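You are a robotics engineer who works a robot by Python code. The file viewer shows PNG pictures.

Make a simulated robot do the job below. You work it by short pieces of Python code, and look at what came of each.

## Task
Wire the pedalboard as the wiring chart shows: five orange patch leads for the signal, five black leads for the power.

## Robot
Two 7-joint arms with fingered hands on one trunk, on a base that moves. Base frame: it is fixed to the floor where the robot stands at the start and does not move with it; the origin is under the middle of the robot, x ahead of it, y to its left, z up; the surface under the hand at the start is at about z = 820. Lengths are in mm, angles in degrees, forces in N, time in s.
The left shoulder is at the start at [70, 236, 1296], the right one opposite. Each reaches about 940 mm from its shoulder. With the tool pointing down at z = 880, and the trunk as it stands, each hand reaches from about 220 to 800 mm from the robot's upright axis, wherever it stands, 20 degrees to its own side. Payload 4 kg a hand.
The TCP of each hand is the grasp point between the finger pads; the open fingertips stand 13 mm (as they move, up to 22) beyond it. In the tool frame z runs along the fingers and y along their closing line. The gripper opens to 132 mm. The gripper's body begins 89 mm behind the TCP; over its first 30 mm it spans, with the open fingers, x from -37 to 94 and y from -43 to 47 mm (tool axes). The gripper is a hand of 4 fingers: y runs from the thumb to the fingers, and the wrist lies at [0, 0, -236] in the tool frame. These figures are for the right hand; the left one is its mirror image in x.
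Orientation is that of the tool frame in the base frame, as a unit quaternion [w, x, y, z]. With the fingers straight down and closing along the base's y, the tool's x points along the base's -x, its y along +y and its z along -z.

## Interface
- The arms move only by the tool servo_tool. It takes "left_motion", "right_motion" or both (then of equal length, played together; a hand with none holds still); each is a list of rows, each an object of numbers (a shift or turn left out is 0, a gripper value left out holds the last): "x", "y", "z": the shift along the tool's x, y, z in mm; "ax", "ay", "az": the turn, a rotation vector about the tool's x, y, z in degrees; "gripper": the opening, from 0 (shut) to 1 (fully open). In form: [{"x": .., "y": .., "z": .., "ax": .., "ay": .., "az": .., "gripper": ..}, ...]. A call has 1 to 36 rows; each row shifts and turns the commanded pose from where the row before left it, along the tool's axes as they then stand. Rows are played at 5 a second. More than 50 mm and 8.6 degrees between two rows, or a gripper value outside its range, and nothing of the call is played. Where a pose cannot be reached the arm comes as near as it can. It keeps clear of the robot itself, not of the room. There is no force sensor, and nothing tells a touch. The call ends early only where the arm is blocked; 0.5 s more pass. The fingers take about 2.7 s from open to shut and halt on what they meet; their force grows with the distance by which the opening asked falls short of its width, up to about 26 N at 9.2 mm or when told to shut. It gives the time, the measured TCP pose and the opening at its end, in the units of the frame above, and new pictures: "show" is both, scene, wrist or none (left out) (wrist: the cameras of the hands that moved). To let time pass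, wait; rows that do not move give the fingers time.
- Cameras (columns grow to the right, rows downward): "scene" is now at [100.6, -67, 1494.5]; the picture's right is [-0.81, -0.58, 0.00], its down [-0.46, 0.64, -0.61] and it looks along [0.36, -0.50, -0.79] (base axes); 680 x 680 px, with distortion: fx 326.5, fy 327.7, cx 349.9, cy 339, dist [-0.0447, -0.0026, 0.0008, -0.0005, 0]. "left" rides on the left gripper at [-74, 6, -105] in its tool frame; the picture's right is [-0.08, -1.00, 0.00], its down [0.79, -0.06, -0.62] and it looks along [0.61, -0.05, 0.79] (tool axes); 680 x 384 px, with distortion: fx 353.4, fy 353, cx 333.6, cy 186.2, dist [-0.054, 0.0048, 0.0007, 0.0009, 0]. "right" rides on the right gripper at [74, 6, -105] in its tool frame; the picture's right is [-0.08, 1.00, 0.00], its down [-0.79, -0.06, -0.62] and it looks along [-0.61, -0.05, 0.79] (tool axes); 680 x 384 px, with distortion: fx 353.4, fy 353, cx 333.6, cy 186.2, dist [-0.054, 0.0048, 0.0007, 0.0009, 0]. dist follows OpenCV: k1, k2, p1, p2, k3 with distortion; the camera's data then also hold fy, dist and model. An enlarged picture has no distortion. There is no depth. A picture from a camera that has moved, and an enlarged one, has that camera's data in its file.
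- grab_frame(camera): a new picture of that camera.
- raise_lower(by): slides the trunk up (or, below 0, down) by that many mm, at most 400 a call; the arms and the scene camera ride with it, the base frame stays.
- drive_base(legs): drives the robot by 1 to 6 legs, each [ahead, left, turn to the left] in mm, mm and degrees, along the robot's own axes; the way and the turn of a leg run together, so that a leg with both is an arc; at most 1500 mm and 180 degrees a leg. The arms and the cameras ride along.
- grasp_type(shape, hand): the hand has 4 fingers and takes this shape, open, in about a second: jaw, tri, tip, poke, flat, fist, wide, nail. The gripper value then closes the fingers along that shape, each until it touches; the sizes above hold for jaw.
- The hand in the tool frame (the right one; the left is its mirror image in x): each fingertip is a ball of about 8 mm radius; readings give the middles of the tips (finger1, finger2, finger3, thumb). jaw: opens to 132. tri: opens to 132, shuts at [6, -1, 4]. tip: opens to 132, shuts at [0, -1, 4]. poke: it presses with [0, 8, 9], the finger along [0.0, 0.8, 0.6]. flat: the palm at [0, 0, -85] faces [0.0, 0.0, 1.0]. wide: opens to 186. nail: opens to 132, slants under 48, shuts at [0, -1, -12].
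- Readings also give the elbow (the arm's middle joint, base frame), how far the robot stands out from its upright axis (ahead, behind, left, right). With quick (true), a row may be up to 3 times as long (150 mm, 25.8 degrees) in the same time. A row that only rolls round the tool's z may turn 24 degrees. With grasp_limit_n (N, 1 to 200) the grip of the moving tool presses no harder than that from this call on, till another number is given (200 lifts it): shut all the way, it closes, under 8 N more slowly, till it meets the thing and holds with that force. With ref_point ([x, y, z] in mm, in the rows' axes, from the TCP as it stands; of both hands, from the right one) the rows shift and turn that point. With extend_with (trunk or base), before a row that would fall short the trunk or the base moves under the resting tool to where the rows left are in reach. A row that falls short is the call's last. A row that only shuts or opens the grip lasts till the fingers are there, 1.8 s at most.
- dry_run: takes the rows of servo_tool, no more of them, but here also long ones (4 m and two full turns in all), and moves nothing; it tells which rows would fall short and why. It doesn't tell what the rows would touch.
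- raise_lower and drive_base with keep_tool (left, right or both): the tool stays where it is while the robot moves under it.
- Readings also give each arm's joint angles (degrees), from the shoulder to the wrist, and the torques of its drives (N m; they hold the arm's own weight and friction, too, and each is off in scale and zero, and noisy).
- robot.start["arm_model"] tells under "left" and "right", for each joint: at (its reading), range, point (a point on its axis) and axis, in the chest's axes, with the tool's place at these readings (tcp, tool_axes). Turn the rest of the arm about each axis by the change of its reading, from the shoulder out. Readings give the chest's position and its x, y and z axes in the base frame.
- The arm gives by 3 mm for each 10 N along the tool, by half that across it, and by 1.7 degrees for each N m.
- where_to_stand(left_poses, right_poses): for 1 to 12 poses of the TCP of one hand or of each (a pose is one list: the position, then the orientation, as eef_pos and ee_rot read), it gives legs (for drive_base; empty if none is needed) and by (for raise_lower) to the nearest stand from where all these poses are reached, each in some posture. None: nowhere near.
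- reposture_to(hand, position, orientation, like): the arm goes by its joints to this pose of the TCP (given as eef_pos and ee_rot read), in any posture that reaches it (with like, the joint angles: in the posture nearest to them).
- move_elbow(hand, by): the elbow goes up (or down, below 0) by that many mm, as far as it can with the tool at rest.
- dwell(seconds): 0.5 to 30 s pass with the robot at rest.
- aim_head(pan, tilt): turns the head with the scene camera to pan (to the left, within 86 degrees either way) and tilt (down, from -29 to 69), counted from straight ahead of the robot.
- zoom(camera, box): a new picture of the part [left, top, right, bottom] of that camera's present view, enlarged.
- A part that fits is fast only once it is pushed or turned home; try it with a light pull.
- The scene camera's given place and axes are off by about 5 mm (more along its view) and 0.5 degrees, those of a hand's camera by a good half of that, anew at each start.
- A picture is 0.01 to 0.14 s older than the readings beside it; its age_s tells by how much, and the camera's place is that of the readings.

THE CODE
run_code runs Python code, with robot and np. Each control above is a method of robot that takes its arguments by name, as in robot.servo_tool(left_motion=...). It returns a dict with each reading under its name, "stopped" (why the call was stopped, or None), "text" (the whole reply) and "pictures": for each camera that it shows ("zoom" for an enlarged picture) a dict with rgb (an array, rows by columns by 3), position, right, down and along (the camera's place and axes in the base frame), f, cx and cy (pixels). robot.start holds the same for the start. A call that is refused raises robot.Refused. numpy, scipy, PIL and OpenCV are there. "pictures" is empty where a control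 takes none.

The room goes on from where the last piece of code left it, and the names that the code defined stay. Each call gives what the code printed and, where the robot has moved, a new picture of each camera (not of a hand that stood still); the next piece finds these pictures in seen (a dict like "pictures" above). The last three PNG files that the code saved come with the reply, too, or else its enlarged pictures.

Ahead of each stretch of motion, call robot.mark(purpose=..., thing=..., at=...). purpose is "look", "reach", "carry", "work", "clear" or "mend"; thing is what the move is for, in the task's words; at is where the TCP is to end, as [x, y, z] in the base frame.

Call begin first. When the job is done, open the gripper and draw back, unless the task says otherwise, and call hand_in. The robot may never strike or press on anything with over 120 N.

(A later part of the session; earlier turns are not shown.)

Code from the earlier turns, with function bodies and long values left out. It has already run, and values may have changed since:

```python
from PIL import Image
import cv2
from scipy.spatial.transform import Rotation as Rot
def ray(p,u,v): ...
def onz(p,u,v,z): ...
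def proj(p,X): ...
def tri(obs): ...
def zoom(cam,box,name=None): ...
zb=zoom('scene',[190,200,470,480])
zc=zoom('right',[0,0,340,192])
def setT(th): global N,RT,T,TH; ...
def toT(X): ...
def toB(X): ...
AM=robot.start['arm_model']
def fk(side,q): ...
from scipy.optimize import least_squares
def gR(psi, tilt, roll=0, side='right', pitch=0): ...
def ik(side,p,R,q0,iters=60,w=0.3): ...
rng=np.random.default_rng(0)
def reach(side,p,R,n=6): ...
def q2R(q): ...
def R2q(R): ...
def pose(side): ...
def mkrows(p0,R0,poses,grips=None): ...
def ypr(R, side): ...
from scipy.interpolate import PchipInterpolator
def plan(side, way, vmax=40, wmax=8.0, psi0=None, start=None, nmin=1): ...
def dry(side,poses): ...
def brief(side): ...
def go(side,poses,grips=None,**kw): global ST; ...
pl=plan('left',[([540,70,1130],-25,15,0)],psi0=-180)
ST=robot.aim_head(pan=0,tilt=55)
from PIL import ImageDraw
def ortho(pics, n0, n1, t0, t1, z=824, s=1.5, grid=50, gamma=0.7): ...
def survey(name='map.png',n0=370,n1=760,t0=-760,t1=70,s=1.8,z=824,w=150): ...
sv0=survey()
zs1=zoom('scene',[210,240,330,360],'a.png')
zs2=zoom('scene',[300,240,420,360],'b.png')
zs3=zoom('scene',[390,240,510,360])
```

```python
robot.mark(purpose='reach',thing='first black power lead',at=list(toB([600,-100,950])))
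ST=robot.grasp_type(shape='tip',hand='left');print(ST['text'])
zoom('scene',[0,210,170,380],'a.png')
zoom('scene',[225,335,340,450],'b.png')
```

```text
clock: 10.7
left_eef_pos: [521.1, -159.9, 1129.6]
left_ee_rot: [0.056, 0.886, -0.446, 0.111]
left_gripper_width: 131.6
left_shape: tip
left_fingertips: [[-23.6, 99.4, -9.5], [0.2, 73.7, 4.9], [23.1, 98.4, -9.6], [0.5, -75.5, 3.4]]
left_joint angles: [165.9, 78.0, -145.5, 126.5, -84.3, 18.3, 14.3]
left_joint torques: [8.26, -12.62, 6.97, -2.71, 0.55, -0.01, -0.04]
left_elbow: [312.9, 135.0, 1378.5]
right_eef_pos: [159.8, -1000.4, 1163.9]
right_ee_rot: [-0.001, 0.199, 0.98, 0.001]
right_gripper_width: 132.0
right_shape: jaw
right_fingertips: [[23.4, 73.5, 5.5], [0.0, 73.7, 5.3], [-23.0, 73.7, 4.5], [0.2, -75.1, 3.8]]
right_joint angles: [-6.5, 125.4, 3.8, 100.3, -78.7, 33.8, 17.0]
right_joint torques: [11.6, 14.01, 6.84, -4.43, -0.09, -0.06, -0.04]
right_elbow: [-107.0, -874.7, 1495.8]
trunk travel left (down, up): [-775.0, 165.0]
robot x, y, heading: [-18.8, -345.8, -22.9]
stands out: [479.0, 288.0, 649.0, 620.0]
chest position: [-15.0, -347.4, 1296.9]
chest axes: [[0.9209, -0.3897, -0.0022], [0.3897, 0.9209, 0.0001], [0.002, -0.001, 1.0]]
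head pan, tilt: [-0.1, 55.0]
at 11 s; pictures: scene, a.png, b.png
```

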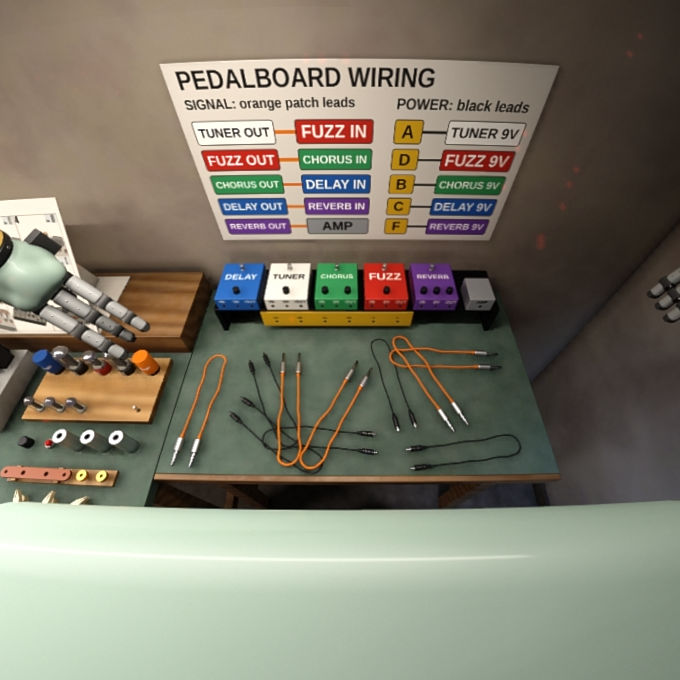

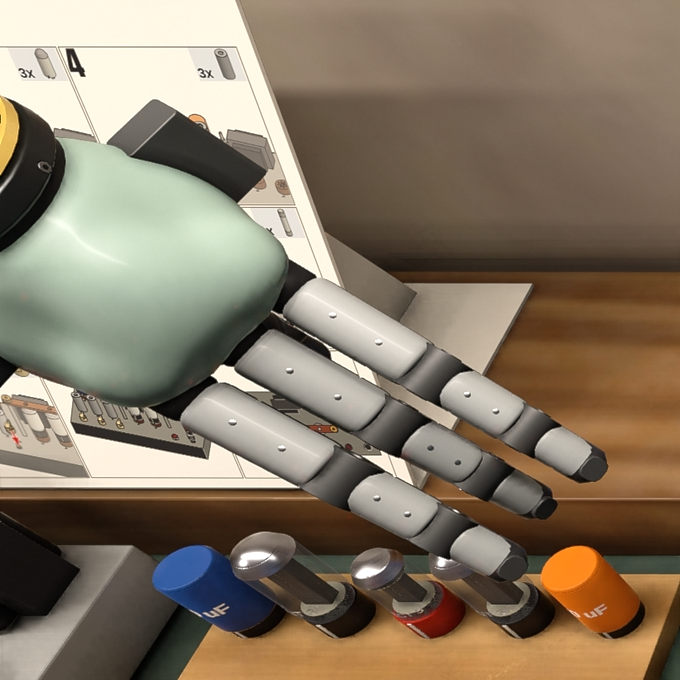

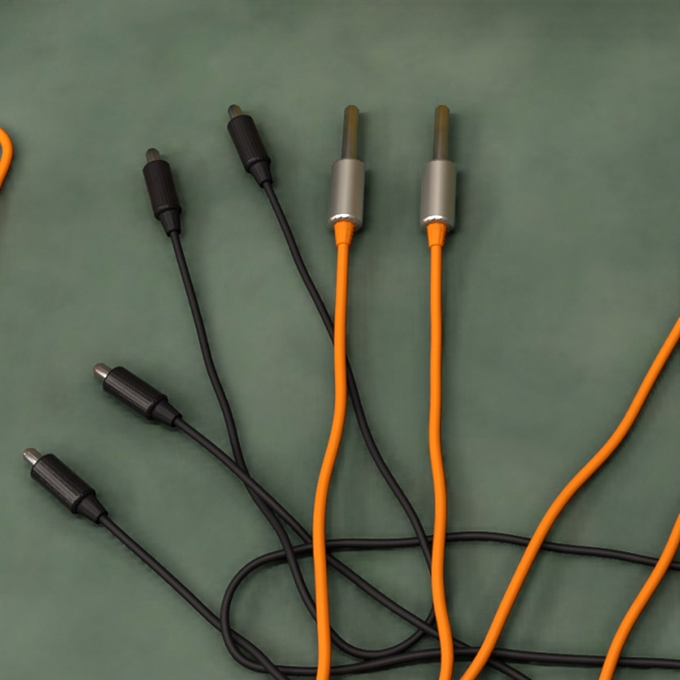

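```python
def chest(): return toT(ST['chest position']), RT.T@np.array(ST['chest axes']).T
print(chest())
def sols(side,P,R,n=30,h=None):
    c,Rc=chest()
    if h: c=c.copy();c[2]=h
    out=[]
    for k in range(n):
        q0=np.array([20,60,0,90,-40,0,0.])+rng.normal(size=7)*[30,30,30,10,20,30,90]
        q,e=ik(side,Rc.T@(np.array(P,float)-c),Rc.T@R,q0)
        if e<2:
            rg=np.array(AM[side]['range']);m=np.minimum(q-rg[:,0],rg[:,1]-q).min()
            out.append((m,q,Rc@fk(side,q)[2][3]+c))
    out.sort(key=lambda a:-a[0]);return out
for nm,side,P,a in [('k1b hover','left',[600,-148,900],(28,32,0)),('k1b','left',[645,-131,828],(28,32,0)),('A','left',[715,-152,862],(0,32,-15)),('k4a','right',[500,-425,828],(-170,32,0)),('k4a','left',[500,-425,828],(-170,32,0)),('k5','right',[440,-470,828],(95,32,0)),('k3','right',[472,-360,828],(-95,32,0)),('k3','left',[472,-360,828],(-95,32,0)),('o1','left',[452,-13,828],(177,15,0))]:
    for h in (1296,1430):
        s=sols(side,P,gR(*a,side),20,h)
        print(nm,side,h,len(s),*( (s[0][0].round(),s[0][1].round(),s[0][2].round()) if s else ()))
zl2=zoom('left',[150,100,400,241],'a.png')
zoom('scene',[380,285,440,345],'b.png')
```

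```text
(array([ 120.79, -326.07, 1296.9 ]), array([[ 1.,  0.,  0.],
       [-0.,  1., -0.],
       [-0.,  0.,  1.]]))
k1b hover left 1296 14 13.0 [ 105.   13. -134.  122.  -71.  -31.  137.] [ 525.  -33. 1362.]
k1b hover left 1430 16 30.0 [ 20.  33. -53. 106. -48. -85.  39.] [ 310.   77. 1148.]
k1b left 1296 19 25.0 [ 13.  30. -43. 111.   0. -90. -17.] [281.  64. 997.]
k1b left 1430 19 45.0 [ 33.  34. -74.  90. -28. -70.  34.] [ 362.   79. 1179.]
A left 1296 17 35.0 [ 42.  48. -59. 105. -49. -39.  28.] [ 371.  150. 1120.]
A left 1430 18 57.0 [ 25.  38. -52.  87. -27. -37.  -1.] [ 329.  105. 1176.]
k4a right 1296 7 18.0 [  90.    8. -129.   85.  -65.   33. -117.] [ 534. -587. 1278.]
k4a right 1430 8 15.0 [  69.    1. -127.   55.  -69.   26. -134.] [ 504. -543. 1288.]
k4a left 1296 10 13.0 [  82.  -10. -118.   63.  -65.   36.  -95.] [ 519. -176. 1232.]
k4a left 1430 0
k5 right 1296 11 21.0 [ 26.  62. -56. 123. -60. -11. -54.] [ 282. -854. 1137.]
k5 right 1430 18 40.0 [ 24.  54. -69. 102. -44. -10. -72.] [ 289. -822. 1226.]
k3 right 1296 2 2.0 [  90.  -21. -131.   88.  -79.   14. -160.] [ 502. -412. 1278.]
k3 right 1430 6 3.0 [  16.    1.  -63.   76.    3. -112.   60.] [ 298. -536. 1101.]
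k3 left 1296 18 28.0 [  76.   31. -114.  116.  -34.  -14.  -24.] [ 487.   66. 1206.]
k3 left 1430 15 44.0 [ 41.  30. -88.  93. -40. -18. -55.] [ 395.   57. 1191.]
o1 left 1296 3 8.0 [  79.   59. -109.  115.  -76.   -5. -128.] [ 387.  194. 1247.]
o1 left 1430 12 10.0 [ -10.    2.    9.  100.    1. -105.   77.] [ 158.  -72. 1083.]
at 11 s; pictures: a.png, b.png
```

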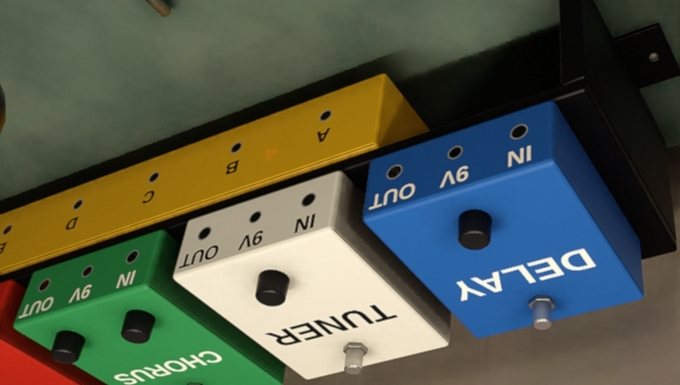

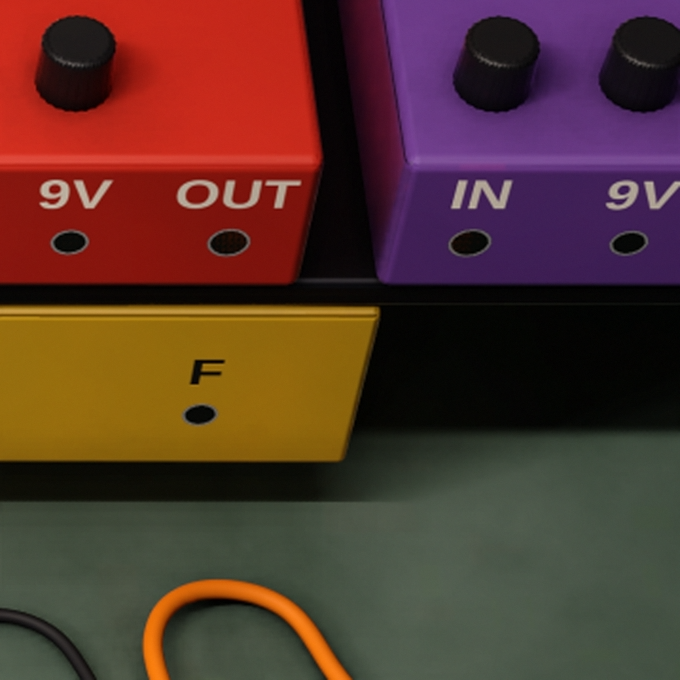

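```python
robot.mark(purpose='reach',thing='first black power lead',at=list(toB([542,54,1240])))
ST=robot.raise_lower(by=110);brief('left');brief('right');print(chest()[0])
Ph=np.array([545,-150,1010.]);Rh=gR(15,32,0,'left')
s=sols('left',Ph,Rh,40)
c,Rc=chest();q0=np.array(ST['left_joint angles'])
for m,q,el in s[:10]:
    tr=np.array([Rc@fk('left',q0+(q-q0)*u)[0]+c for u in np.linspace(0,1,21)])
    print(m.round(),q.round(),el.round(),tr.min(0).round(),tr.max(0).round())
```

```text
left t=12.7 [ 540.39   54.03 1240.6 ] [-30.76  14.33  -0.1 ] w 131.6 q [166.7, 77.8, -146.2, 126.6, -84.1, 18.6, 14.4] stopped None
right t=12.7 [ 535.24 -861.18 1273.1 ] [-0.04 -0.02  0.11] w 132.0 q [-6.4, 125.5, 3.7, 100.3, -78.8, 34.0, 17.0] stopped None
[ 120.37 -328.42 1403.6 ]
9.0 [ 103.   15. -135.  135.  -73.  -43.  135.] [ 524.  -21. 1460.] [ 538. -150. 1010.] [ 601.   80. 1239.]
9.0 [ 104.   15. -136.  135.  -72.  -42.  135.] [ 524.  -25. 1464.] [ 538. -150. 1010.] [ 602.   80. 1239.]
9.0 [ -10.   -2.   -2.  135.  -71. -102.   -7.] [ 158. -107. 1056.] [ 538. -379. 1010.] [ 665.   59. 1239.]
9.0 [ -10.    0.   -4.  135.  -67. -101.   -8.] [ 158.  -92. 1056.] [ 538. -374. 1010.] [ 664.   58. 1239.]
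9.0 [ -10.    5.   -8.  135.  -59. -101.   -9.] [ 158.  -64. 1057.] [ 538. -365. 1010.] [ 662.   57. 1239.]
8.0 [ -10.    7.   -9.  136.  -56. -100.  -10.] [ 159.  -54. 1058.] [ 538. -361. 1010.] [ 662.   56. 1239.]
8.0 [  -9.   12.  -13.  136.  -47. -100.  -12.] [ 163.  -23. 1062.] [ 538. -348. 1010.] [ 661.   55. 1239.]
8.0 [ 101.   17. -133.  135.  -76.  -43.  135.] [ 524.  -12. 1450.] [ 538. -150. 1010.] [ 600.   82. 1239.]
8.0 [ -9.  15. -15. 136. -43. -99. -14.] [ 165.   -9. 1065.] [ 538. -343. 1010.] [ 662.   55. 1239.]
8.0 [ 28.  47. -76. 136.  40. -99. -37.] [ 315.  144. 1180.] [ 538. -214. 1010.] [ 704.   55. 1239.]
at 13 s; pictures: scene, right, left
```

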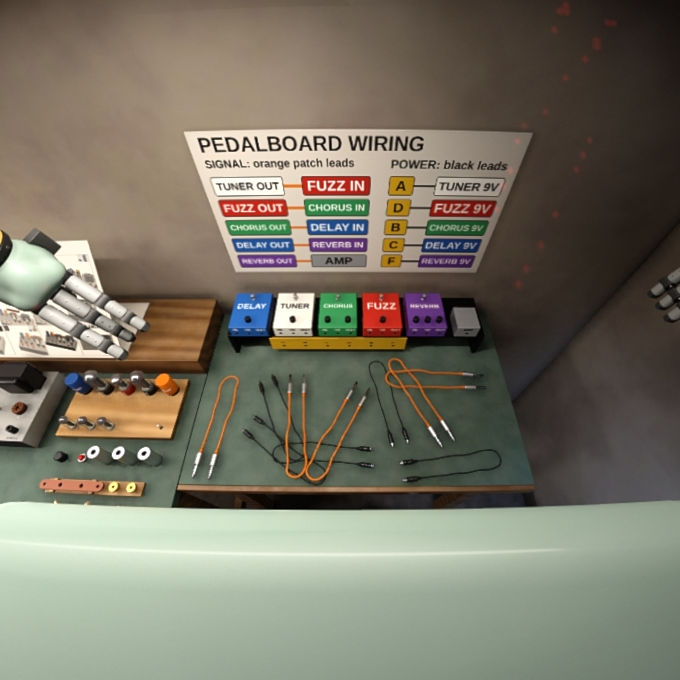

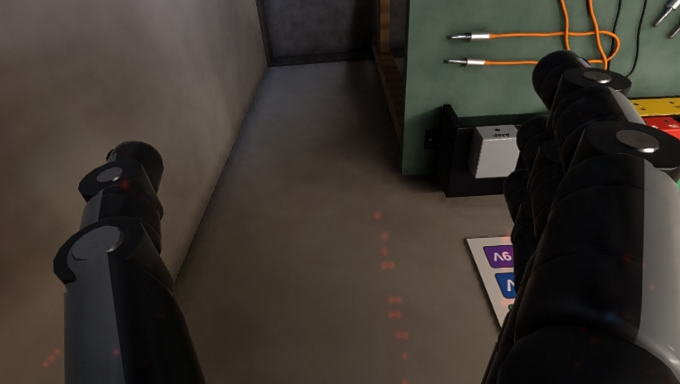

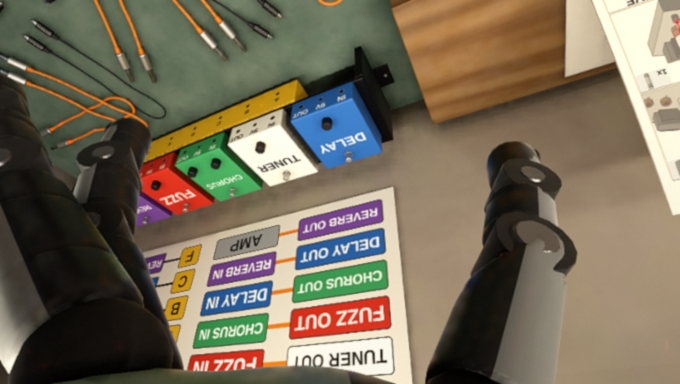

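```python
sv1=survey('map.png',w=113,s=2)
f=robot.grab_frame(camera='scene')['pictures']['scene']
zsb=[zoom('scene',[u,275,u+113,388]) for u in (222,300,380)]
Ph=np.array([600,-130,960.]);Rh=gR(15,32,0,'left')
s=sols('left',Ph,Rh,60)
c,Rc=chest();q0=np.array(ST['left_joint angles'])
for m,q,el in s[:40:3]:
    tr=np.array([Rc@fk('left',q0+(q-q0)*u)[0]+c for u in np.linspace(0,1,21)])
    print(m.round(),q.round(),el.round(),tr.min(0).round(),tr.max(0).round())
Image.fromarray(np.hstack([z['rgb'] for z in zsb])).save('a.png')
pl=plan('left',[(Ph,15,32,0)]);print(len(pl),dry('left',pl))
```

```text
22.0 [  0.  19. -15. 122. -61. -89.   6.] [ 218.   15. 1073.] [ 538. -274.  960.] [ 696.   58. 1239.]
22.0 [ -1.  22. -18. 122. -49. -88.  -2.] [ 214.   31. 1078.] [ 538. -278.  960.] [ 695.   56. 1239.]
21.0 [ -1.  25. -21. 123. -37. -88.  -9.] [ 211.   45. 1083.] [ 538. -282.  960.] [ 696.   55. 1239.]
20.0 [ -1.  29. -26. 124. -20. -87. -20.] [ 211.   62. 1091.] [ 538. -284.  960.] [ 699.   55. 1239.]
20.0 [  1.  32. -35. 124.   6. -87. -37.] [ 220.   80. 1101.] [ 538. -283.  960.] [ 712.   55. 1239.]
19.0 [  0.  18. -13. 121. -65. -90.   9.] [ 220.    8. 1071.] [ 538. -272.  960.] [ 697.   59. 1239.]
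13.0 [  1.  16. -12. 121. -71. -90.  12.] [ 223.   -2. 1068.] [ 538. -270.  960.] [ 698.   61. 1239.]
11.0 [  82.   36. -116.  121.  -73.  -52.  101.] [ 481.   89. 1349.] [ 538. -130.  960.] [ 636.   85. 1239.]
8.0 [  1.  14. -10. 120. -76. -91.  15.] [ 225.  -12. 1066.] [ 538. -270.  960.] [ 700.   62. 1239.]
7.0 [  1.  14. -10. 120. -77. -91.  15.] [ 225.  -13. 1066.] [ 538. -270.  960.] [ 700.   62. 1239.]
6.0 [  75.   38. -107.  120.  -78.  -55.   98.] [ 466.  101. 1320.] [ 538. -130.  960.] [ 636.   86. 1239.]
5.0 [  73.   39. -104.  120.  -79.  -55.   97.] [ 462.  103. 1312.] [ 538. -130.  960.] [ 636.   86. 1239.]
4.0 [  1.  13.  -9. 120. -80. -91.  17.] [ 227.  -19. 1065.] [ 538. -269.  960.] [ 701.   62. 1240.]
3.0 [ 70.  40. -99. 120. -81. -57.  96.] [ 454.  107. 1298.] [ 538. -130.  960.] [ 637.   87. 1239.]
10 every row is in reach
left fingertips at the last pose, as now bent (base frame): [[465.0, -451.0, 958.0], [497.0, -427.0, 956.0], [504.0, -456.0, 982.0], [517.0, -278.0, 956.0]]
at 13 s; pictures: scene, map.png
```

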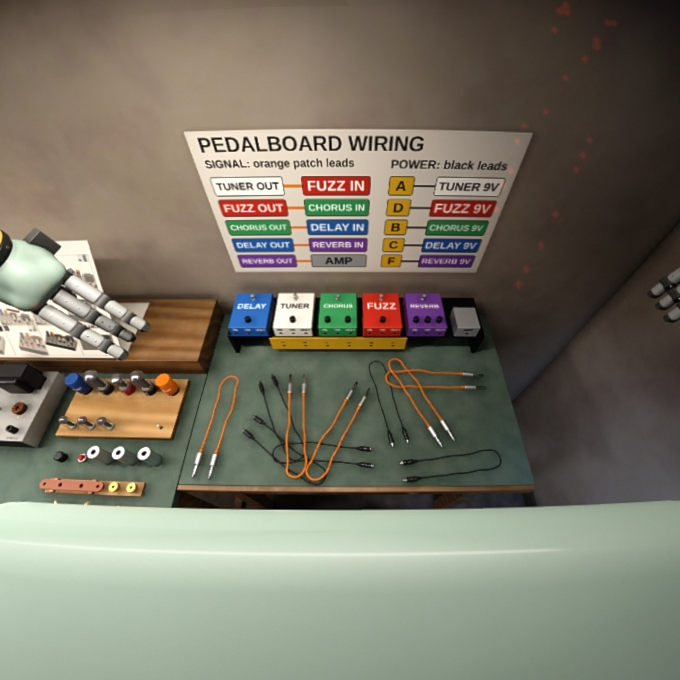

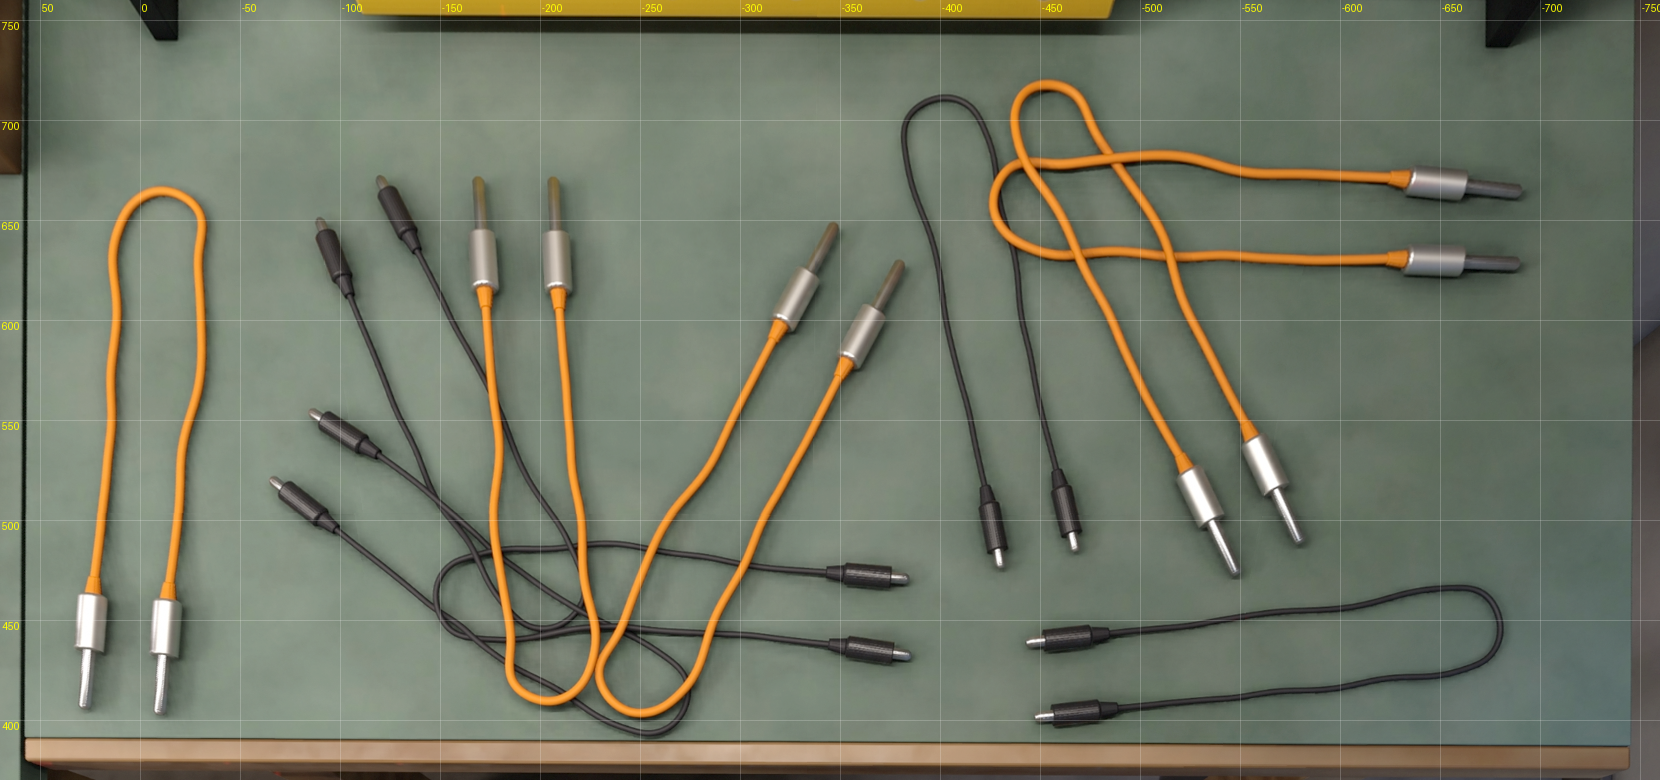

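```python
q,e=ik('left',Rc.T@(Ph-c),Rc.T@Rh,[25,42,-60,122,-45,-80,30]);print(q,e)
tr=np.array([Rc@fk('left',q0+(q-q0)*u)[0]+c for u in np.linspace(0,1,11)]);print(tr.round())
def repost(side,P,R,like):
    global ST
    ST=robot.reposture_to(hand=side,position=[float(v) for v in toB(P)],orientation=R2q(RT@R),like=[float(v) for v in like]);brief(side)
robot.mark(purpose='reach',thing='black power lead for A',at=list(toB([650,-131,832])))
repost('left',Ph,Rh,q)
print(toT(ST['left_elbow']))
```

```text
[  0.41  17.95 -13.54 121.21 -64.91 -89.51   8.52] 0.05413996782670622
[[ 538.   55. 1239.]
 [ 582.   56. 1236.]
 [ 628.   27. 1226.]
 [ 666.  -31. 1207.]
 [ 690. -107. 1183.]
 [ 697. -184. 1162.]
 [ 695. -244. 1146.]
 [ 692. -272. 1129.]
 [ 687. -261. 1098.]
 [ 664. -210. 1040.]
 [ 600. -130.  960.]]
left t=19.5 [ 600.82 -130.25  959.1 ] [15.   31.9  -0.16] w 131.6 q [-0.1, 19.5, -14.6, 121.8, -62.1, -88.7, 7.6] stopped None
[ 216.9    18.71 1076.4 ]
at 19 s; pictures: scene, left
```

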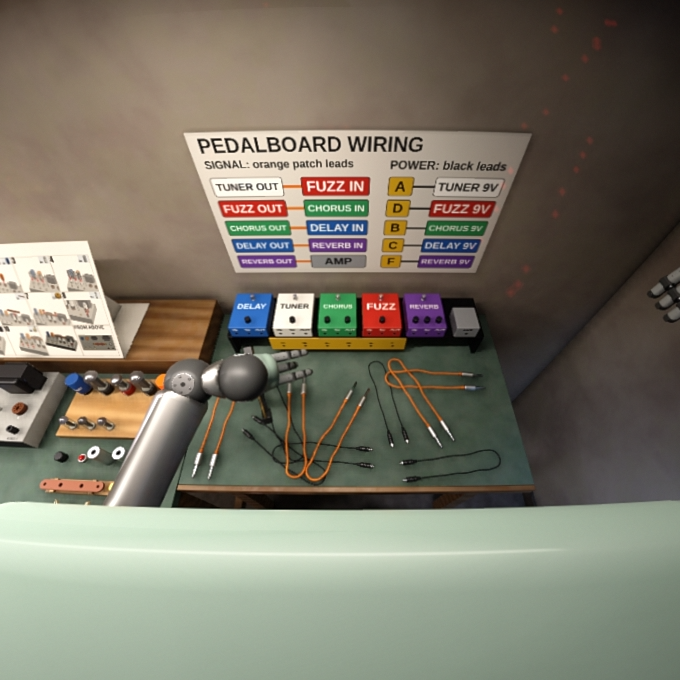

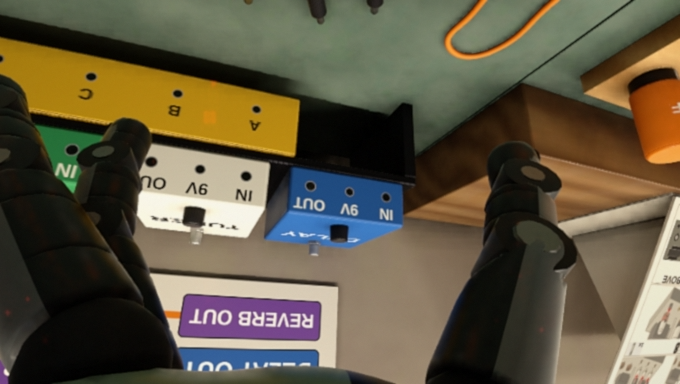

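```python
SOCK={}
for i,nm in enumerate(['delay','tuner','chorus','fuzz','reverb']):
    for j,s_ in enumerate(['in','9v','out']): SOCK[nm+'_'+s_]=np.array([738,-37-115.3*i-33*j,915.])
SOCK['amp']=np.array([738,-637,915.])
for i,nm in enumerate('ABCDEF'): SOCK[nm]=np.array([734,-152-60.*i,862.])
def projT(p,X): return proj(p,np.atleast_2d(X)@RT.T)
def rayT(p,u,v):
    o,r=ray(p,u,v);return toT(o),toT(r)
def zoomat(cam,X,w=113,f=None,name=None):
    f=f or robot.grab_frame(camera=cam)['pictures'][cam]
    u,v=projT(f,X)[0];H,W=f['rgb'].shape[:2];h=w*H/W
    if not(0<=u<W and 0<=v<H):return None
    l=np.clip(u-w/2,0,W-w);t=np.clip(v-h/2,0,H-h)
    return zoom(cam,[round(l),round(t),round(l)+w,round(t+h)],name)
def sample(p,X):
    Y=X@RT.T-p['position'];w=Y@p['along'];u=(Y@p['right'])/w*p['f']+p['cx'];v=(Y@p['down'])/w*p['f']+p['cy']
    return cv2.remap(p['rgb'],u.astype(np.float32),v.astype(np.float32),cv2.INTER_LINEAR)
def face(p,C,half=14,s=10):
    g=(np.arange(2*half*s+1)-half*s)/s;A,B=np.meshgrid(g,g)
    return sample(p,np.stack([np.full_like(A,C[0]),C[1]-A,C[2]-B],-1))
def ring(p,C,half=14,s=10,show=None):
    im=face(p,C,half,s);g=cv2.GaussianBlur(im.astype(np.float32).max(2),(0,0),1.0)
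    gm=cv2.GaussianBlur(im.astype(np.float32).min(2),(0,0),1.0)
    yy,xx=np.mgrid[-50:51,-50:51];rr=np.hypot(xx,yy)/s
    k=((rr>3.6)&(rr<5))/((rr>3.6)&(rr<5)).sum()-(rr<2.6)/(rr<2.6).sum()
    sc=cv2.filter2D(g,-1,k.astype(np.float32))-1.5*cv2.filter2D(g,-1,((rr<2.6)/(rr<2.6).sum()).astype(np.float32));sc[:40]=sc[-40:]=-1e9;sc[:,:40]=sc[:,-40:]=-1e9
    cy,cx=np.unravel_index(sc.argmax(),sc.shape);c=np.array([cx,cy],float)
    from scipy.ndimage import map_coordinates
    for it in range(3):
        an=np.linspace(0,2*np.pi,72,endpoint=False);rs=np.arange(18,50,.5)
        pr=map_coordinates(g,[c[1]+np.outer(np.sin(an),rs),c[0]+np.outer(np.cos(an),rs)],order=1)
        d=np.gradient(pr,axis=1);pts=[]
        for a,dd in zip(an,d):
            i=np.argmax(dd>0.5*dd.max())
            while i+1<len(dd) and dd[i+1]>dd[i]:i+=1
            pts.append(c+rs[i]*np.array([np.cos(a),np.sin(a)]))
        pts=np.array(pts)
        r=least_squares(lambda x:np.hypot(*(pts-x[:2]).T)-x[2],[*c,33],loss='cauchy',f_scale=1.0);c=r.x[:2]
    X=np.array([C[0],C[1]-(c[0]-half*s)/s,C[2]-(c[1]-half*s)/s])
    if show is not None:
        im=im.copy();cv2.circle(im,(int(round(c[0]*16)),int(round(c[1]*16))),int(r.x[2]*16),(255,0,255),1,cv2.LINE_AA,4);show.append(im)
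    return X,r.x[2]/s,float(np.median(abs(r.fun)))/s
OBS=[]  # (cam, view id, socket, picture, uv)
def tile(ims,cols,name):
    h=max(i.shape[0] for i in ims);w=max(i.shape[1] for i in ims);rows=-(-len(ims)//cols)
    o=np.zeros((rows*h,min(cols,len(ims))*w,3),np.uint8)
    for k,i in enumerate(ims):o[k//cols*h:k//cols*h+i.shape[0],k%cols*w:k%cols*w+i.shape[1]]=i
    Image.fromarray(o).save(name)
sh=[];fl=robot.grab_frame(camera='left')['pictures']['left'];zL={}
for nm in ['delay_in','delay_9v','delay_out','tuner_in','tuner_9v','A','B','C']:
    p=zoomat('left',SOCK[nm],f=fl);zL[nm]=p;X,r_,e=ring(p,SOCK[nm],show=sh);print(nm,X,round(r_,2),round(e,2))
    OBS.append(('left',1,nm,p,projT(p,X)[0]))
for nm in SOCK:
    best=min(zsb,key=lambda p:abs(projT(p,SOCK[nm])[0,0]-340));X,r_,e=ring(best,SOCK[nm],show=sh);print('S',nm,X,round(r_,2),round(e,2))
    OBS.append(('scene',2,nm,best,projT(best,X)[0]))
tile(sh,8,'a.png')
```

```text
delay_in [738.   -38.22 915.55] 3.64 0.03
delay_9v [738.   -70.75 915.64] 3.2 0.01
delay_out [ 738.   -103.31  915.61] 3.66 0.04
tuner_in [ 738.   -152.84  915.64] 3.66 0.03
tuner_9v [ 738.   -185.56  915.66] 3.21 0.03
A [ 734.   -152.22  860.4 ] 3.16 0.03
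B [ 734.   -210.94  860.33] 3.18 0.02
C [ 734.   -269.78  860.28] 3.18 0.03
S delay_in [738.   -38.03 921.36] 3.5 0.09
S delay_9v [738.   -70.41 921.2 ] 3.03 0.07
S delay_out [ 738.   -102.73  920.85] 3.53 0.08
S tuner_in [ 738.   -151.81  920.59] 3.66 0.09
S tuner_9v [ 738.   -184.26  920.37] 3.18 0.07
S tuner_out [ 738.   -216.64  920.08] 3.66 0.08
S chorus_in [ 738.   -265.87  919.53] 3.52 0.07
S chorus_9v [ 738.   -298.42  919.38] 3.06 0.05
S chorus_out [ 738.   -330.95  919.04] 3.51 0.05
S fuzz_in [ 738.   -380.29  918.68] 3.51 0.06
S fuzz_9v [ 738.   -412.92  918.55] 3.09 0.06
S fuzz_out [ 738.   -445.52  918.21] 3.54 0.06
S reverb_in [ 738.   -494.75  918.01] 3.5 0.05
S reverb_9v [ 738.   -527.37  917.9 ] 3.04 0.05
S reverb_out [ 738.   -560.05  917.58] 3.49 0.06
S amp [ 738.   -632.31  917.16] 3.5 0.1
S A [ 734.   -152.28  869.55] 3.02 0.1
S B [ 734.   -210.72  869.08] 3.09 0.09
S C [ 734.   -269.32  868.34] 3.13 0.06
S D [ 734.   -327.98  867.86] 3.12 0.07
S E [ 734.   -386.72  867.36] 3.13 0.07
S F [ 734.   -445.57  866.88] 3.12 0.07
at 19 s; pictures: none, as the robot has not moved
```

```python
PED=['delay','tuner','chorus','fuzz','reverb']
def board(b):
    n0,t0,z0,yaw,pp,ps,ampt,sn,st,sz,sp=b;L={}
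    for i,nm in enumerate(PED):
        for j,s_ in enumerate(['in','9v','out']): L[nm+'_'+s_]=[0,-pp*(i-2)-ps*(j-1),0]
    L['amp']=[0,ampt,0]
    for i,nm in enumerate('ABCDEF'): L[nm]=[sn,st-sp*(i-2.5),sz]
    R=Rot.from_euler('z',yaw,degrees=True).as_matrix()
    return {k:R@v+[n0,t0,z0] for k,v in L.items()}
def corr(p,c,piv=None):
    # apply a correction (shift, turn; in camera axes) to a picture's camera
    R=np.stack([p['right'],p['down'],p['along']],1);U,_,Vt=np.linalg.svd(R);R=U@Vt
    R2=R@Rot.from_rotvec(np.radians(c[3:6])).as_matrix();q=dict(p)
    q['position']=np.array(p['position'])+R@c[:3];q['right'],q['down'],q['along']=R2.T;return q
def addobs(cam,vid,p,names,show=None):
    for nm in names:
        pc=corr(p,CAL[cam]);u,v=projT(pc,SOCK[nm])[0];H,W=p['rgb'].shape[:2]
        if not(25<u<W-25 and 25<v<H-25):continue
        X,r_,e=ring(pc,SOCK[nm],show=show)
        if e<0.16 and 2.7<r_<4.0: OBS.append((cam,vid,nm,p,projT(pc,X)[0]))
CAL={k:np.zeros(6) for k in('scene','left','right')}
BRD=np.array([742,-300,914,0,115,33,-335,0,0,-58,59.])
def BA(verbose=True):
    global BRD,SOCK,VC
    views=sorted({(o[0],o[1]) for o in OBS});vi={v:i for i,v in enumerate(views)};cams=['scene','left','right']
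    R0=[];P0=[];XY=[];F=[]
    for cam,vid,nm,p,uv in OBS:
        R=RT.T@np.stack([p['right'],p['down'],p['along']],1);U,_,Vt=np.linalg.svd(R);R0.append(U@Vt);P0.append(toT(p['position']));XY.append([(uv[0]-p['cx'])/p['f'],(uv[1]-p['cy'])/p['f']]);F.append(p['f'])
    R0,P0,XY,F=map(np.array,(R0,P0,XY,F));ci=np.array([cams.index(o[0]) for o in OBS]);vv=np.array([vi[(o[0],o[1])] for o in OBS])
    sc=np.array([[5,5,8,.5,.5,.5],[3,3,4,.3,.3,.3],[3,3,4,.3,.3,.3]])
    sv=np.array([[1.5,1.5,1.5,.12,.12,.12] if v[0]=='scene' else [.7,.7,.7,.12,.12,.12] for v in views])*np.array([[2.0 if v[1]==0 else 1] for v in views])
    def res(x,full=False):
        S=board(x[:11]);C=x[11:29].reshape(3,6);Vv=x[29:].reshape(-1,6);c=C[ci]+Vv[vv]
        X=np.array([S[o[2]] for o in OBS]);Y=np.einsum('nji,nj->ni',R0,X-P0)-c[:,:3]
        Y=Rot.from_rotvec(np.radians(c[:,3:])).inv().apply(Y);e=(Y[:,:2]/Y[:,2:]-XY)*F[:,None]
        if full:return e
        return np.r_[e.ravel()/0.5,(C/sc).ravel(),(Vv/sv).ravel()]
    x0=np.r_[BRD,np.concatenate([CAL[c] for c in cams]),np.zeros(6*len(views))]
    r=least_squares(res,x0,loss='soft_l1',f_scale=2);x=r.x;BRD=x[:11];SOCK=board(BRD)
    for i,c in enumerate(cams):CAL[c]=x[11+6*i:17+6*i]
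    VC={v:x[29+6*i:35+6*i] for v,i in vi.items()}
    if verbose:
        sd=np.sqrt(np.diag(np.linalg.inv(r.jac.T@r.jac)));e=res(x,True)
        print('board',BRD,'\n  sd',sd[:11]);
        for i,c in enumerate(cams):print(c,CAL[c],sd[11+6*i:17+6*i])
        for v,i in list(vi.items())[-8:]:print(v,(vv==i).sum(),'rms px %.2f'%np.sqrt((e[vv==i]**2).mean()),VC[v])
BA(False)
sh=[]
for p in (zs1,zs2,zs3): addobs('scene',1,p,SOCK,sh)
addobs('left',-1,zl2,['delay_in','delay_9v','delay_out','tuner_in','tuner_9v','tuner_out','A','B','C'],sh)
addobs('scene',0,zb,SOCK,sh);addobs('right',0,zc,SOCK,sh)
BA();tile([cv2.resize(i,(140,140)) for i in sh],12,'a.png')
```

```text
board [ 734.76 -297.97  919.15   -0.34  115.34   32.8  -335.98   -0.17   -0.    -57.6    59.66] 
  sd [1.91 2.14 3.23 0.21 0.82 0.23 2.4  0.38 0.07 0.46 0.42]
scene [-0.28  1.17 -9.37 -0.11  0.01  0.02] [2.77 3.63 5.13 0.27 0.15 0.18]
left [ 3.2   2.11 -3.11 -0.23  0.08  0.06] [2.09 2.66 2.44 0.21 0.2  0.14]
right [-0.96  0.03  6.28 -0.05  0.05 -0.02] [2.24 2.37 3.44 0.27 0.25 0.22]
('left', -1) 3 rms px 0.12 [ 0.03  0.16  0.09 -0.04  0.02 -0.02]
('left', 1) 8 rms px 0.13 [ 0.12 -0.05 -0.18  0.   -0.01  0.02]
('right', 0) 5 rms px 0.06 [-0.21  0.01  0.62 -0.03  0.03 -0.01]
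('scene', 1) 26 rms px 0.12 [ 0.38 -0.21 -0.41 -0.02 -0.02 -0.01]
('scene', 2) 22 rms px 0.15 [-0.4   0.31  0.13  0.01  0.03  0.01]
at 19 s; pictures: a.png
```

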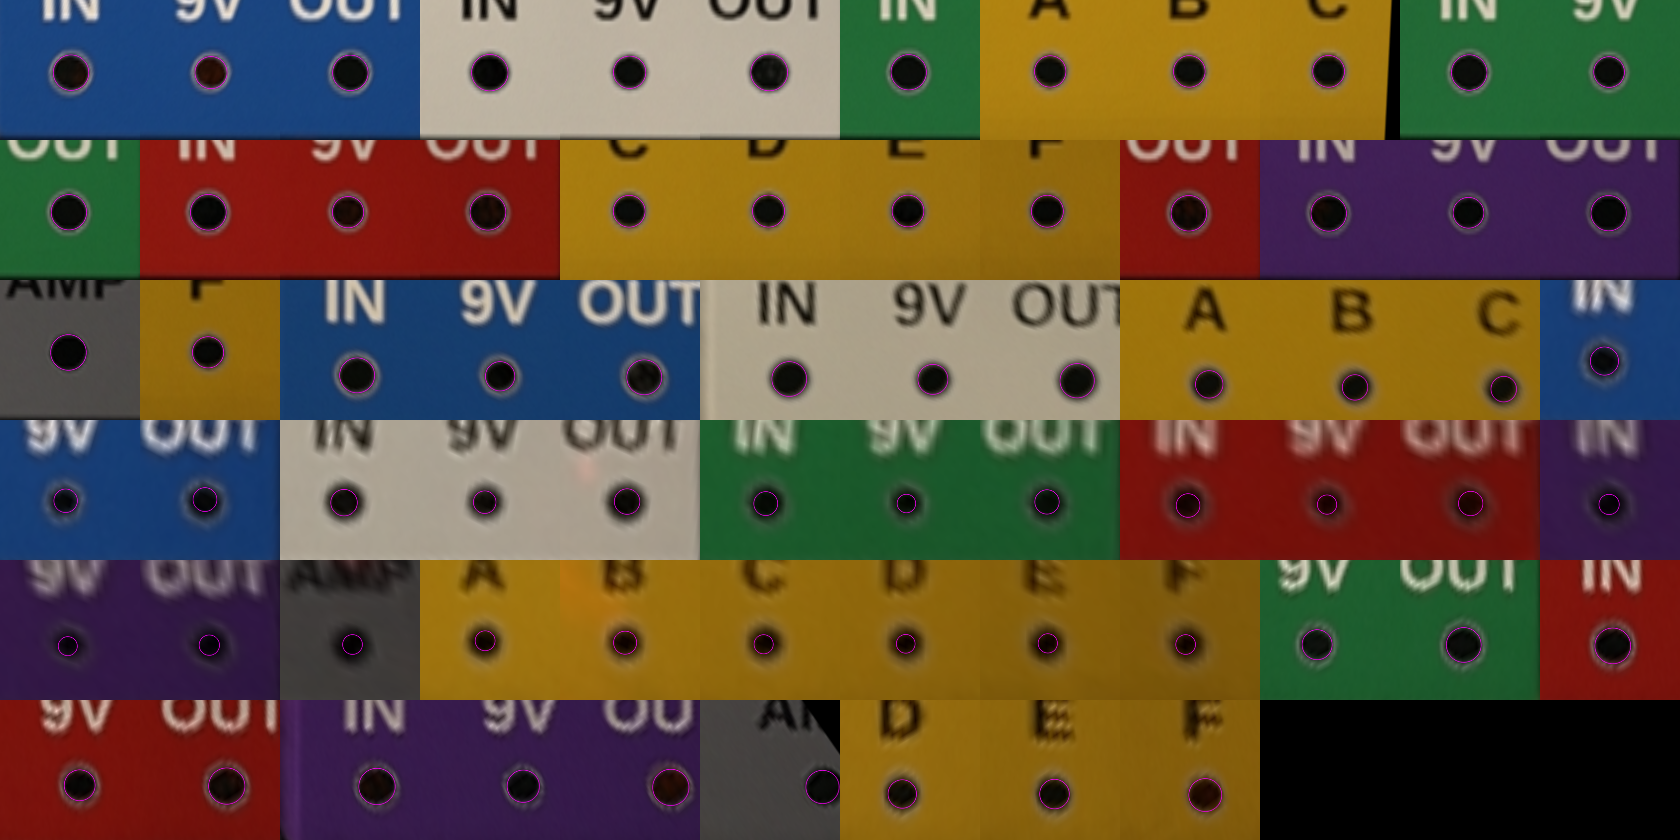

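```python
_board=board
def board(b):
    return _board([b[0],b[1],b[2],b[3],116,33,-338,0,0,-58,60])
import inspect
src=None
def BA(verbose=True):
    global BRD,SOCK,VC
    views=sorted({(o[0],o[1]) for o in OBS},key=lambda v:v[1]);vi={v:i for i,v in enumerate(views)};cams=['scene','left','right']
    R0=[];P0=[];XY=[];F=[]
    for cam,vid,nm,p,uv in OBS:
        R=RT.T@np.stack([p['right'],p['down'],p['along']],1);U,_,Vt=np.linalg.svd(R);R0.append(U@Vt);P0.append(toT(p['position']));XY.append([(uv[0]-p['cx'])/p['f'],(uv[1]-p['cy'])/p['f']]);F.append(p['f'])
    R0,P0,XY,F=map(np.array,(R0,P0,XY,F));ci=np.array([cams.index(o[0]) for o in OBS]);vv=np.array([vi[(o[0],o[1])] for o in OBS])
    sc=np.array([[5,5,8,.5,.5,.5],[3,3,4,.3,.3,.3],[3,3,4,.3,.3,.3]])
    sv=np.array([[1.5,1.5,1.5,.12,.12,.12] if v[0]=='scene' else [.7,.7,.7,.12,.12,.12] for v in views])*np.array([[2.0 if v[1]==0 else 1] for v in views])
    def res(x,full=False):
        S=board(x[:4]);C=x[4:22].reshape(3,6);Vv=x[22:].reshape(-1,6);c=C[ci]+Vv[vv]
        X=np.array([S[o[2]] for o in OBS]);Y=np.einsum('nji,nj->ni',R0,X-P0)-c[:,:3]
        Y=Rot.from_rotvec(np.radians(c[:,3:])).inv().apply(Y);e=(Y[:,:2]/Y[:,2:]-XY)*F[:,None]
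        if full:return e
        return np.r_[e.ravel()/0.5,(C/sc).ravel(),(Vv/sv).ravel()]
    x0=np.r_[BRD[:4],np.concatenate([CAL[c] for c in cams]),np.concatenate([VC.get(v,np.zeros(6)) for v in views])]
    r=least_squares(res,x0,loss='soft_l1',f_scale=2);x=r.x;BRD=x[:4];SOCK=board(BRD)
    for i,c in enumerate(cams):CAL[c]=x[4+6*i:10+6*i]
    VC={v:x[22+6*i:28+6*i] for v,i in vi.items()}
    if verbose:
        sd=np.sqrt(np.diag(np.linalg.inv(r.jac.T@r.jac)));e=res(x,True)
        print('board',BRD,'sd',sd[:4]);
        for i,c in enumerate(cams):print(c,CAL[c],sd[4+6*i:10+6*i])
        for v,i in list(vi.items())[-5:]:print(v,(vv==i).sum(),'rms px %.2f'%np.sqrt((e[vv==i]**2).mean()),VC[v])
BA()
def local(pics,cam,C,half=35,z=825.5,s=9,name=None):
    I=ortho([corr(p,CAL[cam]) for p in pics],C[0]-half,C[0]+half,C[1]-half,C[1]+half,z,s,grid=10,gamma=0.55)
    if name:I.save(name)
    return np.array(I)
tile([local(sv0,'scene',[650,-125]),local([zoom('left',[270,0,383,64])],'left',[650,-125])],2,'a.png')
```

```text
board [ 735.09 -298.83  918.3    -0.33] sd [1.89 1.96 2.64 0.2 ]
scene [  0.53   3.13 -12.98  -0.01   0.03   0.01] [2.51 2.36 2.83 0.12 0.15 0.18]
left [ 3.39  1.32 -4.1  -0.27  0.12  0.05] [1.94 2.31 2.15 0.14 0.19 0.13]
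right [-1.42 -0.1   5.03 -0.04  0.02 -0.03] [2.21 2.33 3.06 0.27 0.25 0.22]
('left', -1) 3 rms px 0.09 [ 0.11  0.17 -0.   -0.04  0.03 -0.01]
('right', 0) 5 rms px 0.06 [-0.3  -0.02  0.53 -0.02  0.01 -0.02]
('scene', 1) 26 rms px 0.12 [ 0.43 -0.08 -0.14 -0.02 -0.02 -0.01]
('left', 1) 8 rms px 0.14 [ 0.05 -0.1  -0.11  0.   -0.01  0.02]
('scene', 2) 22 rms px 0.16 [-0.38  0.35 -0.21  0.02  0.03  0.01]
at 19 s; pictures: a.png
```

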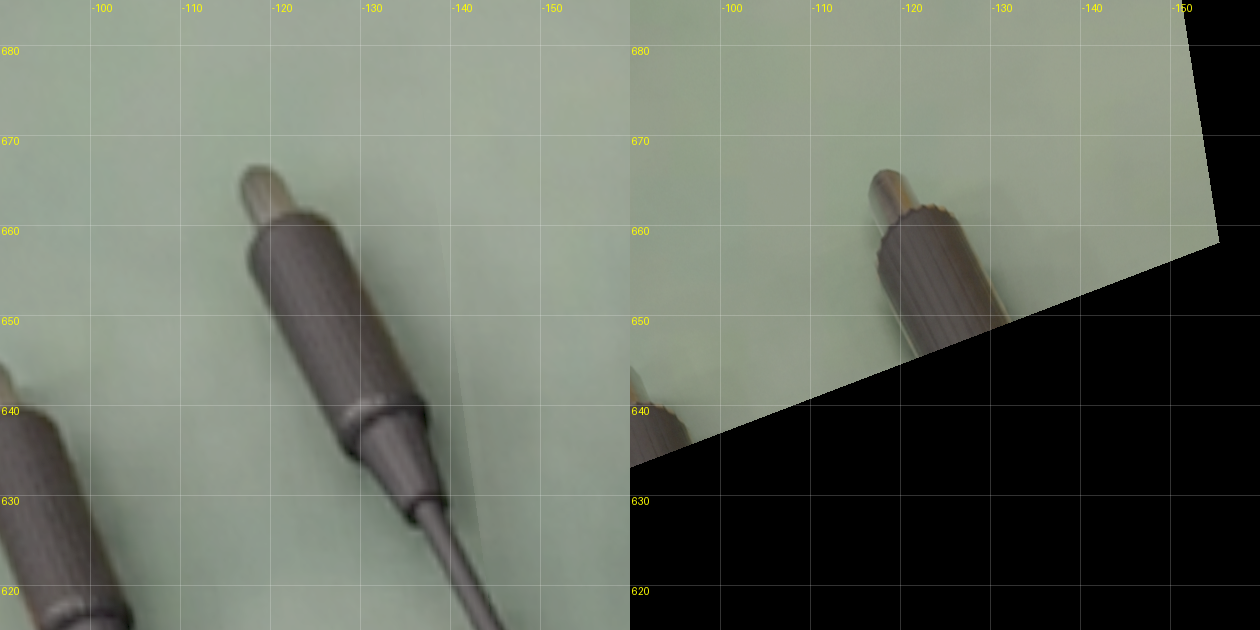

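```python
def tcpfor(C,a,side,off=(0,-1,5)):
    return np.array(C,float)-gR(*a,side)@np.array(off,float)
def W(C,a,side,v=None,off=(0,-1,5)):
    return (tcpfor(C,a,side,off),*a)+((v,) if v else ())
def tips(side):
    p,R=pose(side);return np.array([p+R@t for t in ST[side+'_fingertips']])
a=(24,35,-2);C=[642.8,-129.5,850]
pl=plan('left',[W([625,-132,895],a,'left',15),W(C,a,'left',12)],nmin=10)
g=list(np.linspace(0.9,0.19,len(pl)))
print(len(pl),dry('left',pl))
robot.mark(purpose='reach',thing='black power lead for A',at=list(toB([640,-130,832])))
go('left',pl,g)
print(ST['left_fingertips'],tips('left'))
```

```text
10 every row is in reach
left fingertips at the last pose, as now bent (base frame): [[516.0, -471.0, 855.0], [544.0, -443.0, 853.0], [553.0, -470.0, 881.0], [540.0, -293.0, 849.0]]
left t=22.0 [ 638.65 -132.25  854.8 ] [24.13 35.14 -1.86] w 28.2 q [34.5, 40.3, -74.6, 102.0, -28.8, -73.0, 35.1] stopped None
[[-22.7, 101.8, -11.8], [0.5, 20.6, 4.9], [23.2, 101.7, -11.7], [-0.4, -25.6, 4.0]] [[ 657.16 -235.57  854.7 ]
 [ 650.06 -149.83  851.75]
 [ 691.07 -219.33  881.02]
 [ 630.04 -108.19  850.47]]
at 22 s; pictures: scene, left
```

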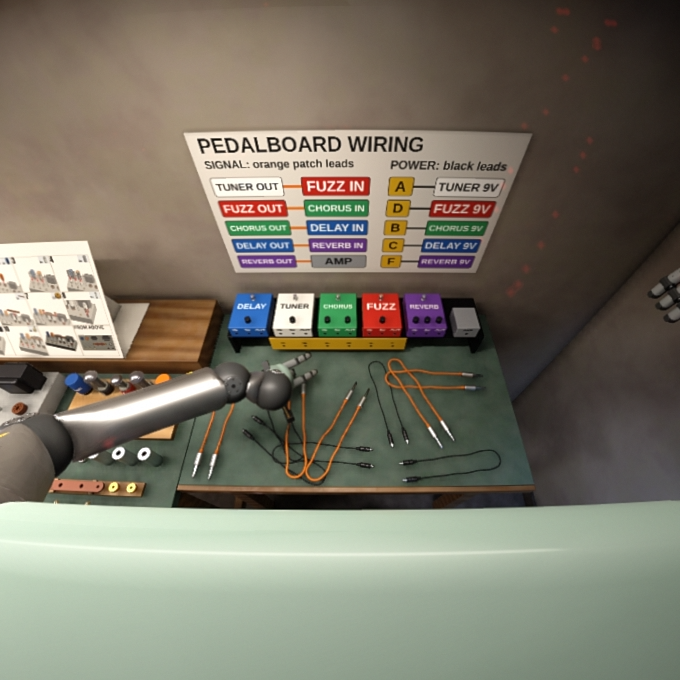

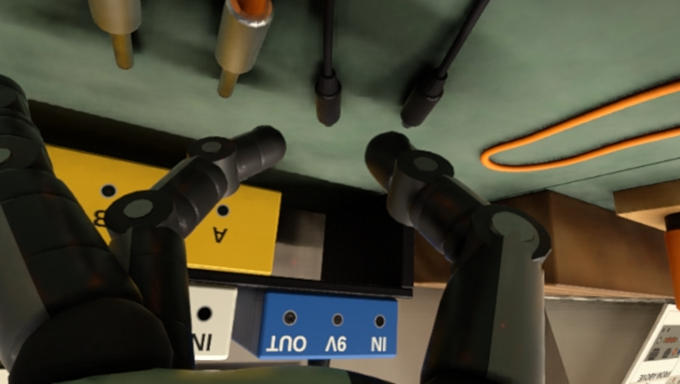

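```python
VID=[2]
def look(cam,names,show=None,ba=True,verbose=True):
    VID[0]+=1;f=robot.grab_frame(camera=cam)['pictures'][cam];fc=corr(f,CAL[cam])
    for nm in names:
        u,v=projT(fc,SOCK[nm])[0];H,W_=f['rgb'].shape[:2]
        if not(8<u<W_-8 and 8<v<H-8):continue
        p=zoomat(cam,SOCK[nm],f=fc);addobs(cam,VID[0],p,[nm],show)
    if ba:BA(verbose)
    return VID[0]
sh=[];v=look('left',['delay_in','delay_9v','delay_out','tuner_in','A','B'],sh)
def up(im,g=0.55): return (255*(im[::-1,::-1]/255.)**g).astype(np.uint8)
zp1=zoom('left',[272,65,385,129]);zf1=zoom('left',[220,70,450,200])
tile([up(zp1['rgb']),up(zf1['rgb']),np.hstack([cv2.resize(i,(110,110)) for i in sh])],2,'a.png')
def camTool(side,p):
    # the same picture with its camera given in the tool frame (packed so that projT/rayT work on tool coordinates)
    P,R=pose(side);q=corr(p,CAL[side]);M=RT@R.T@RT.T
    q['position']=M@(q['position']-RT@P)
    for k in('right','down','along'):q[k]=M@q[k]
    return q
ft=camTool('left',seen['left'])
for nm,u,v in[('f tip',265,146),('f dip',212,147),('f pip',140,210),('t tip',388,153),('t dip',427,165),('t pip',515,228)]:
    o,r=rayT(ft,u,v);x=0 if 'tip' in nm else -9;print(nm,o+r*(x-o[0])/r[0])
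```

```text
board [ 735.81 -298.6   918.47   -0.35] sd [1.74 1.84 2.6  0.19]
scene [  0.17   2.51 -12.72  -0.     0.03   0.03] [2.45 2.29 2.76 0.12 0.14 0.18]
left [ 4.    1.53 -3.57 -0.31  0.1   0.05] [1.81 2.3  1.98 0.13 0.18 0.11]
right [-1.39  0.25  5.24 -0.06  0.02 -0.03] [2.17 2.31 3.03 0.27 0.25 0.22]
('right', 0) 5 rms px 0.06 [-0.3   0.05  0.55 -0.04  0.01 -0.02]
('scene', 1) 26 rms px 0.12 [ 0.41 -0.11 -0.14 -0.02 -0.02 -0.01]
('left', 1) 8 rms px 0.14 [-0.41 -0.06  0.07  0.01 -0.03  0.02]
('scene', 2) 22 rms px 0.16 [-0.39  0.33 -0.21  0.02  0.03  0.01]
('left', 3) 6 rms px 0.16 [ 0.46 -0.02 -0.15 -0.01  0.02 -0.  ]
f tip [ 0.   22.32  7.79]
f dip [-9.   37.07 -8.89]
f pip [ -9.    47.49 -40.92]
t tip [  0.   -25.73   8.39]
t dip [ -9.   -34.94 -11.63]
t pip [ -9.   -54.03 -39.94]
at 22 s; pictures: a.png
```

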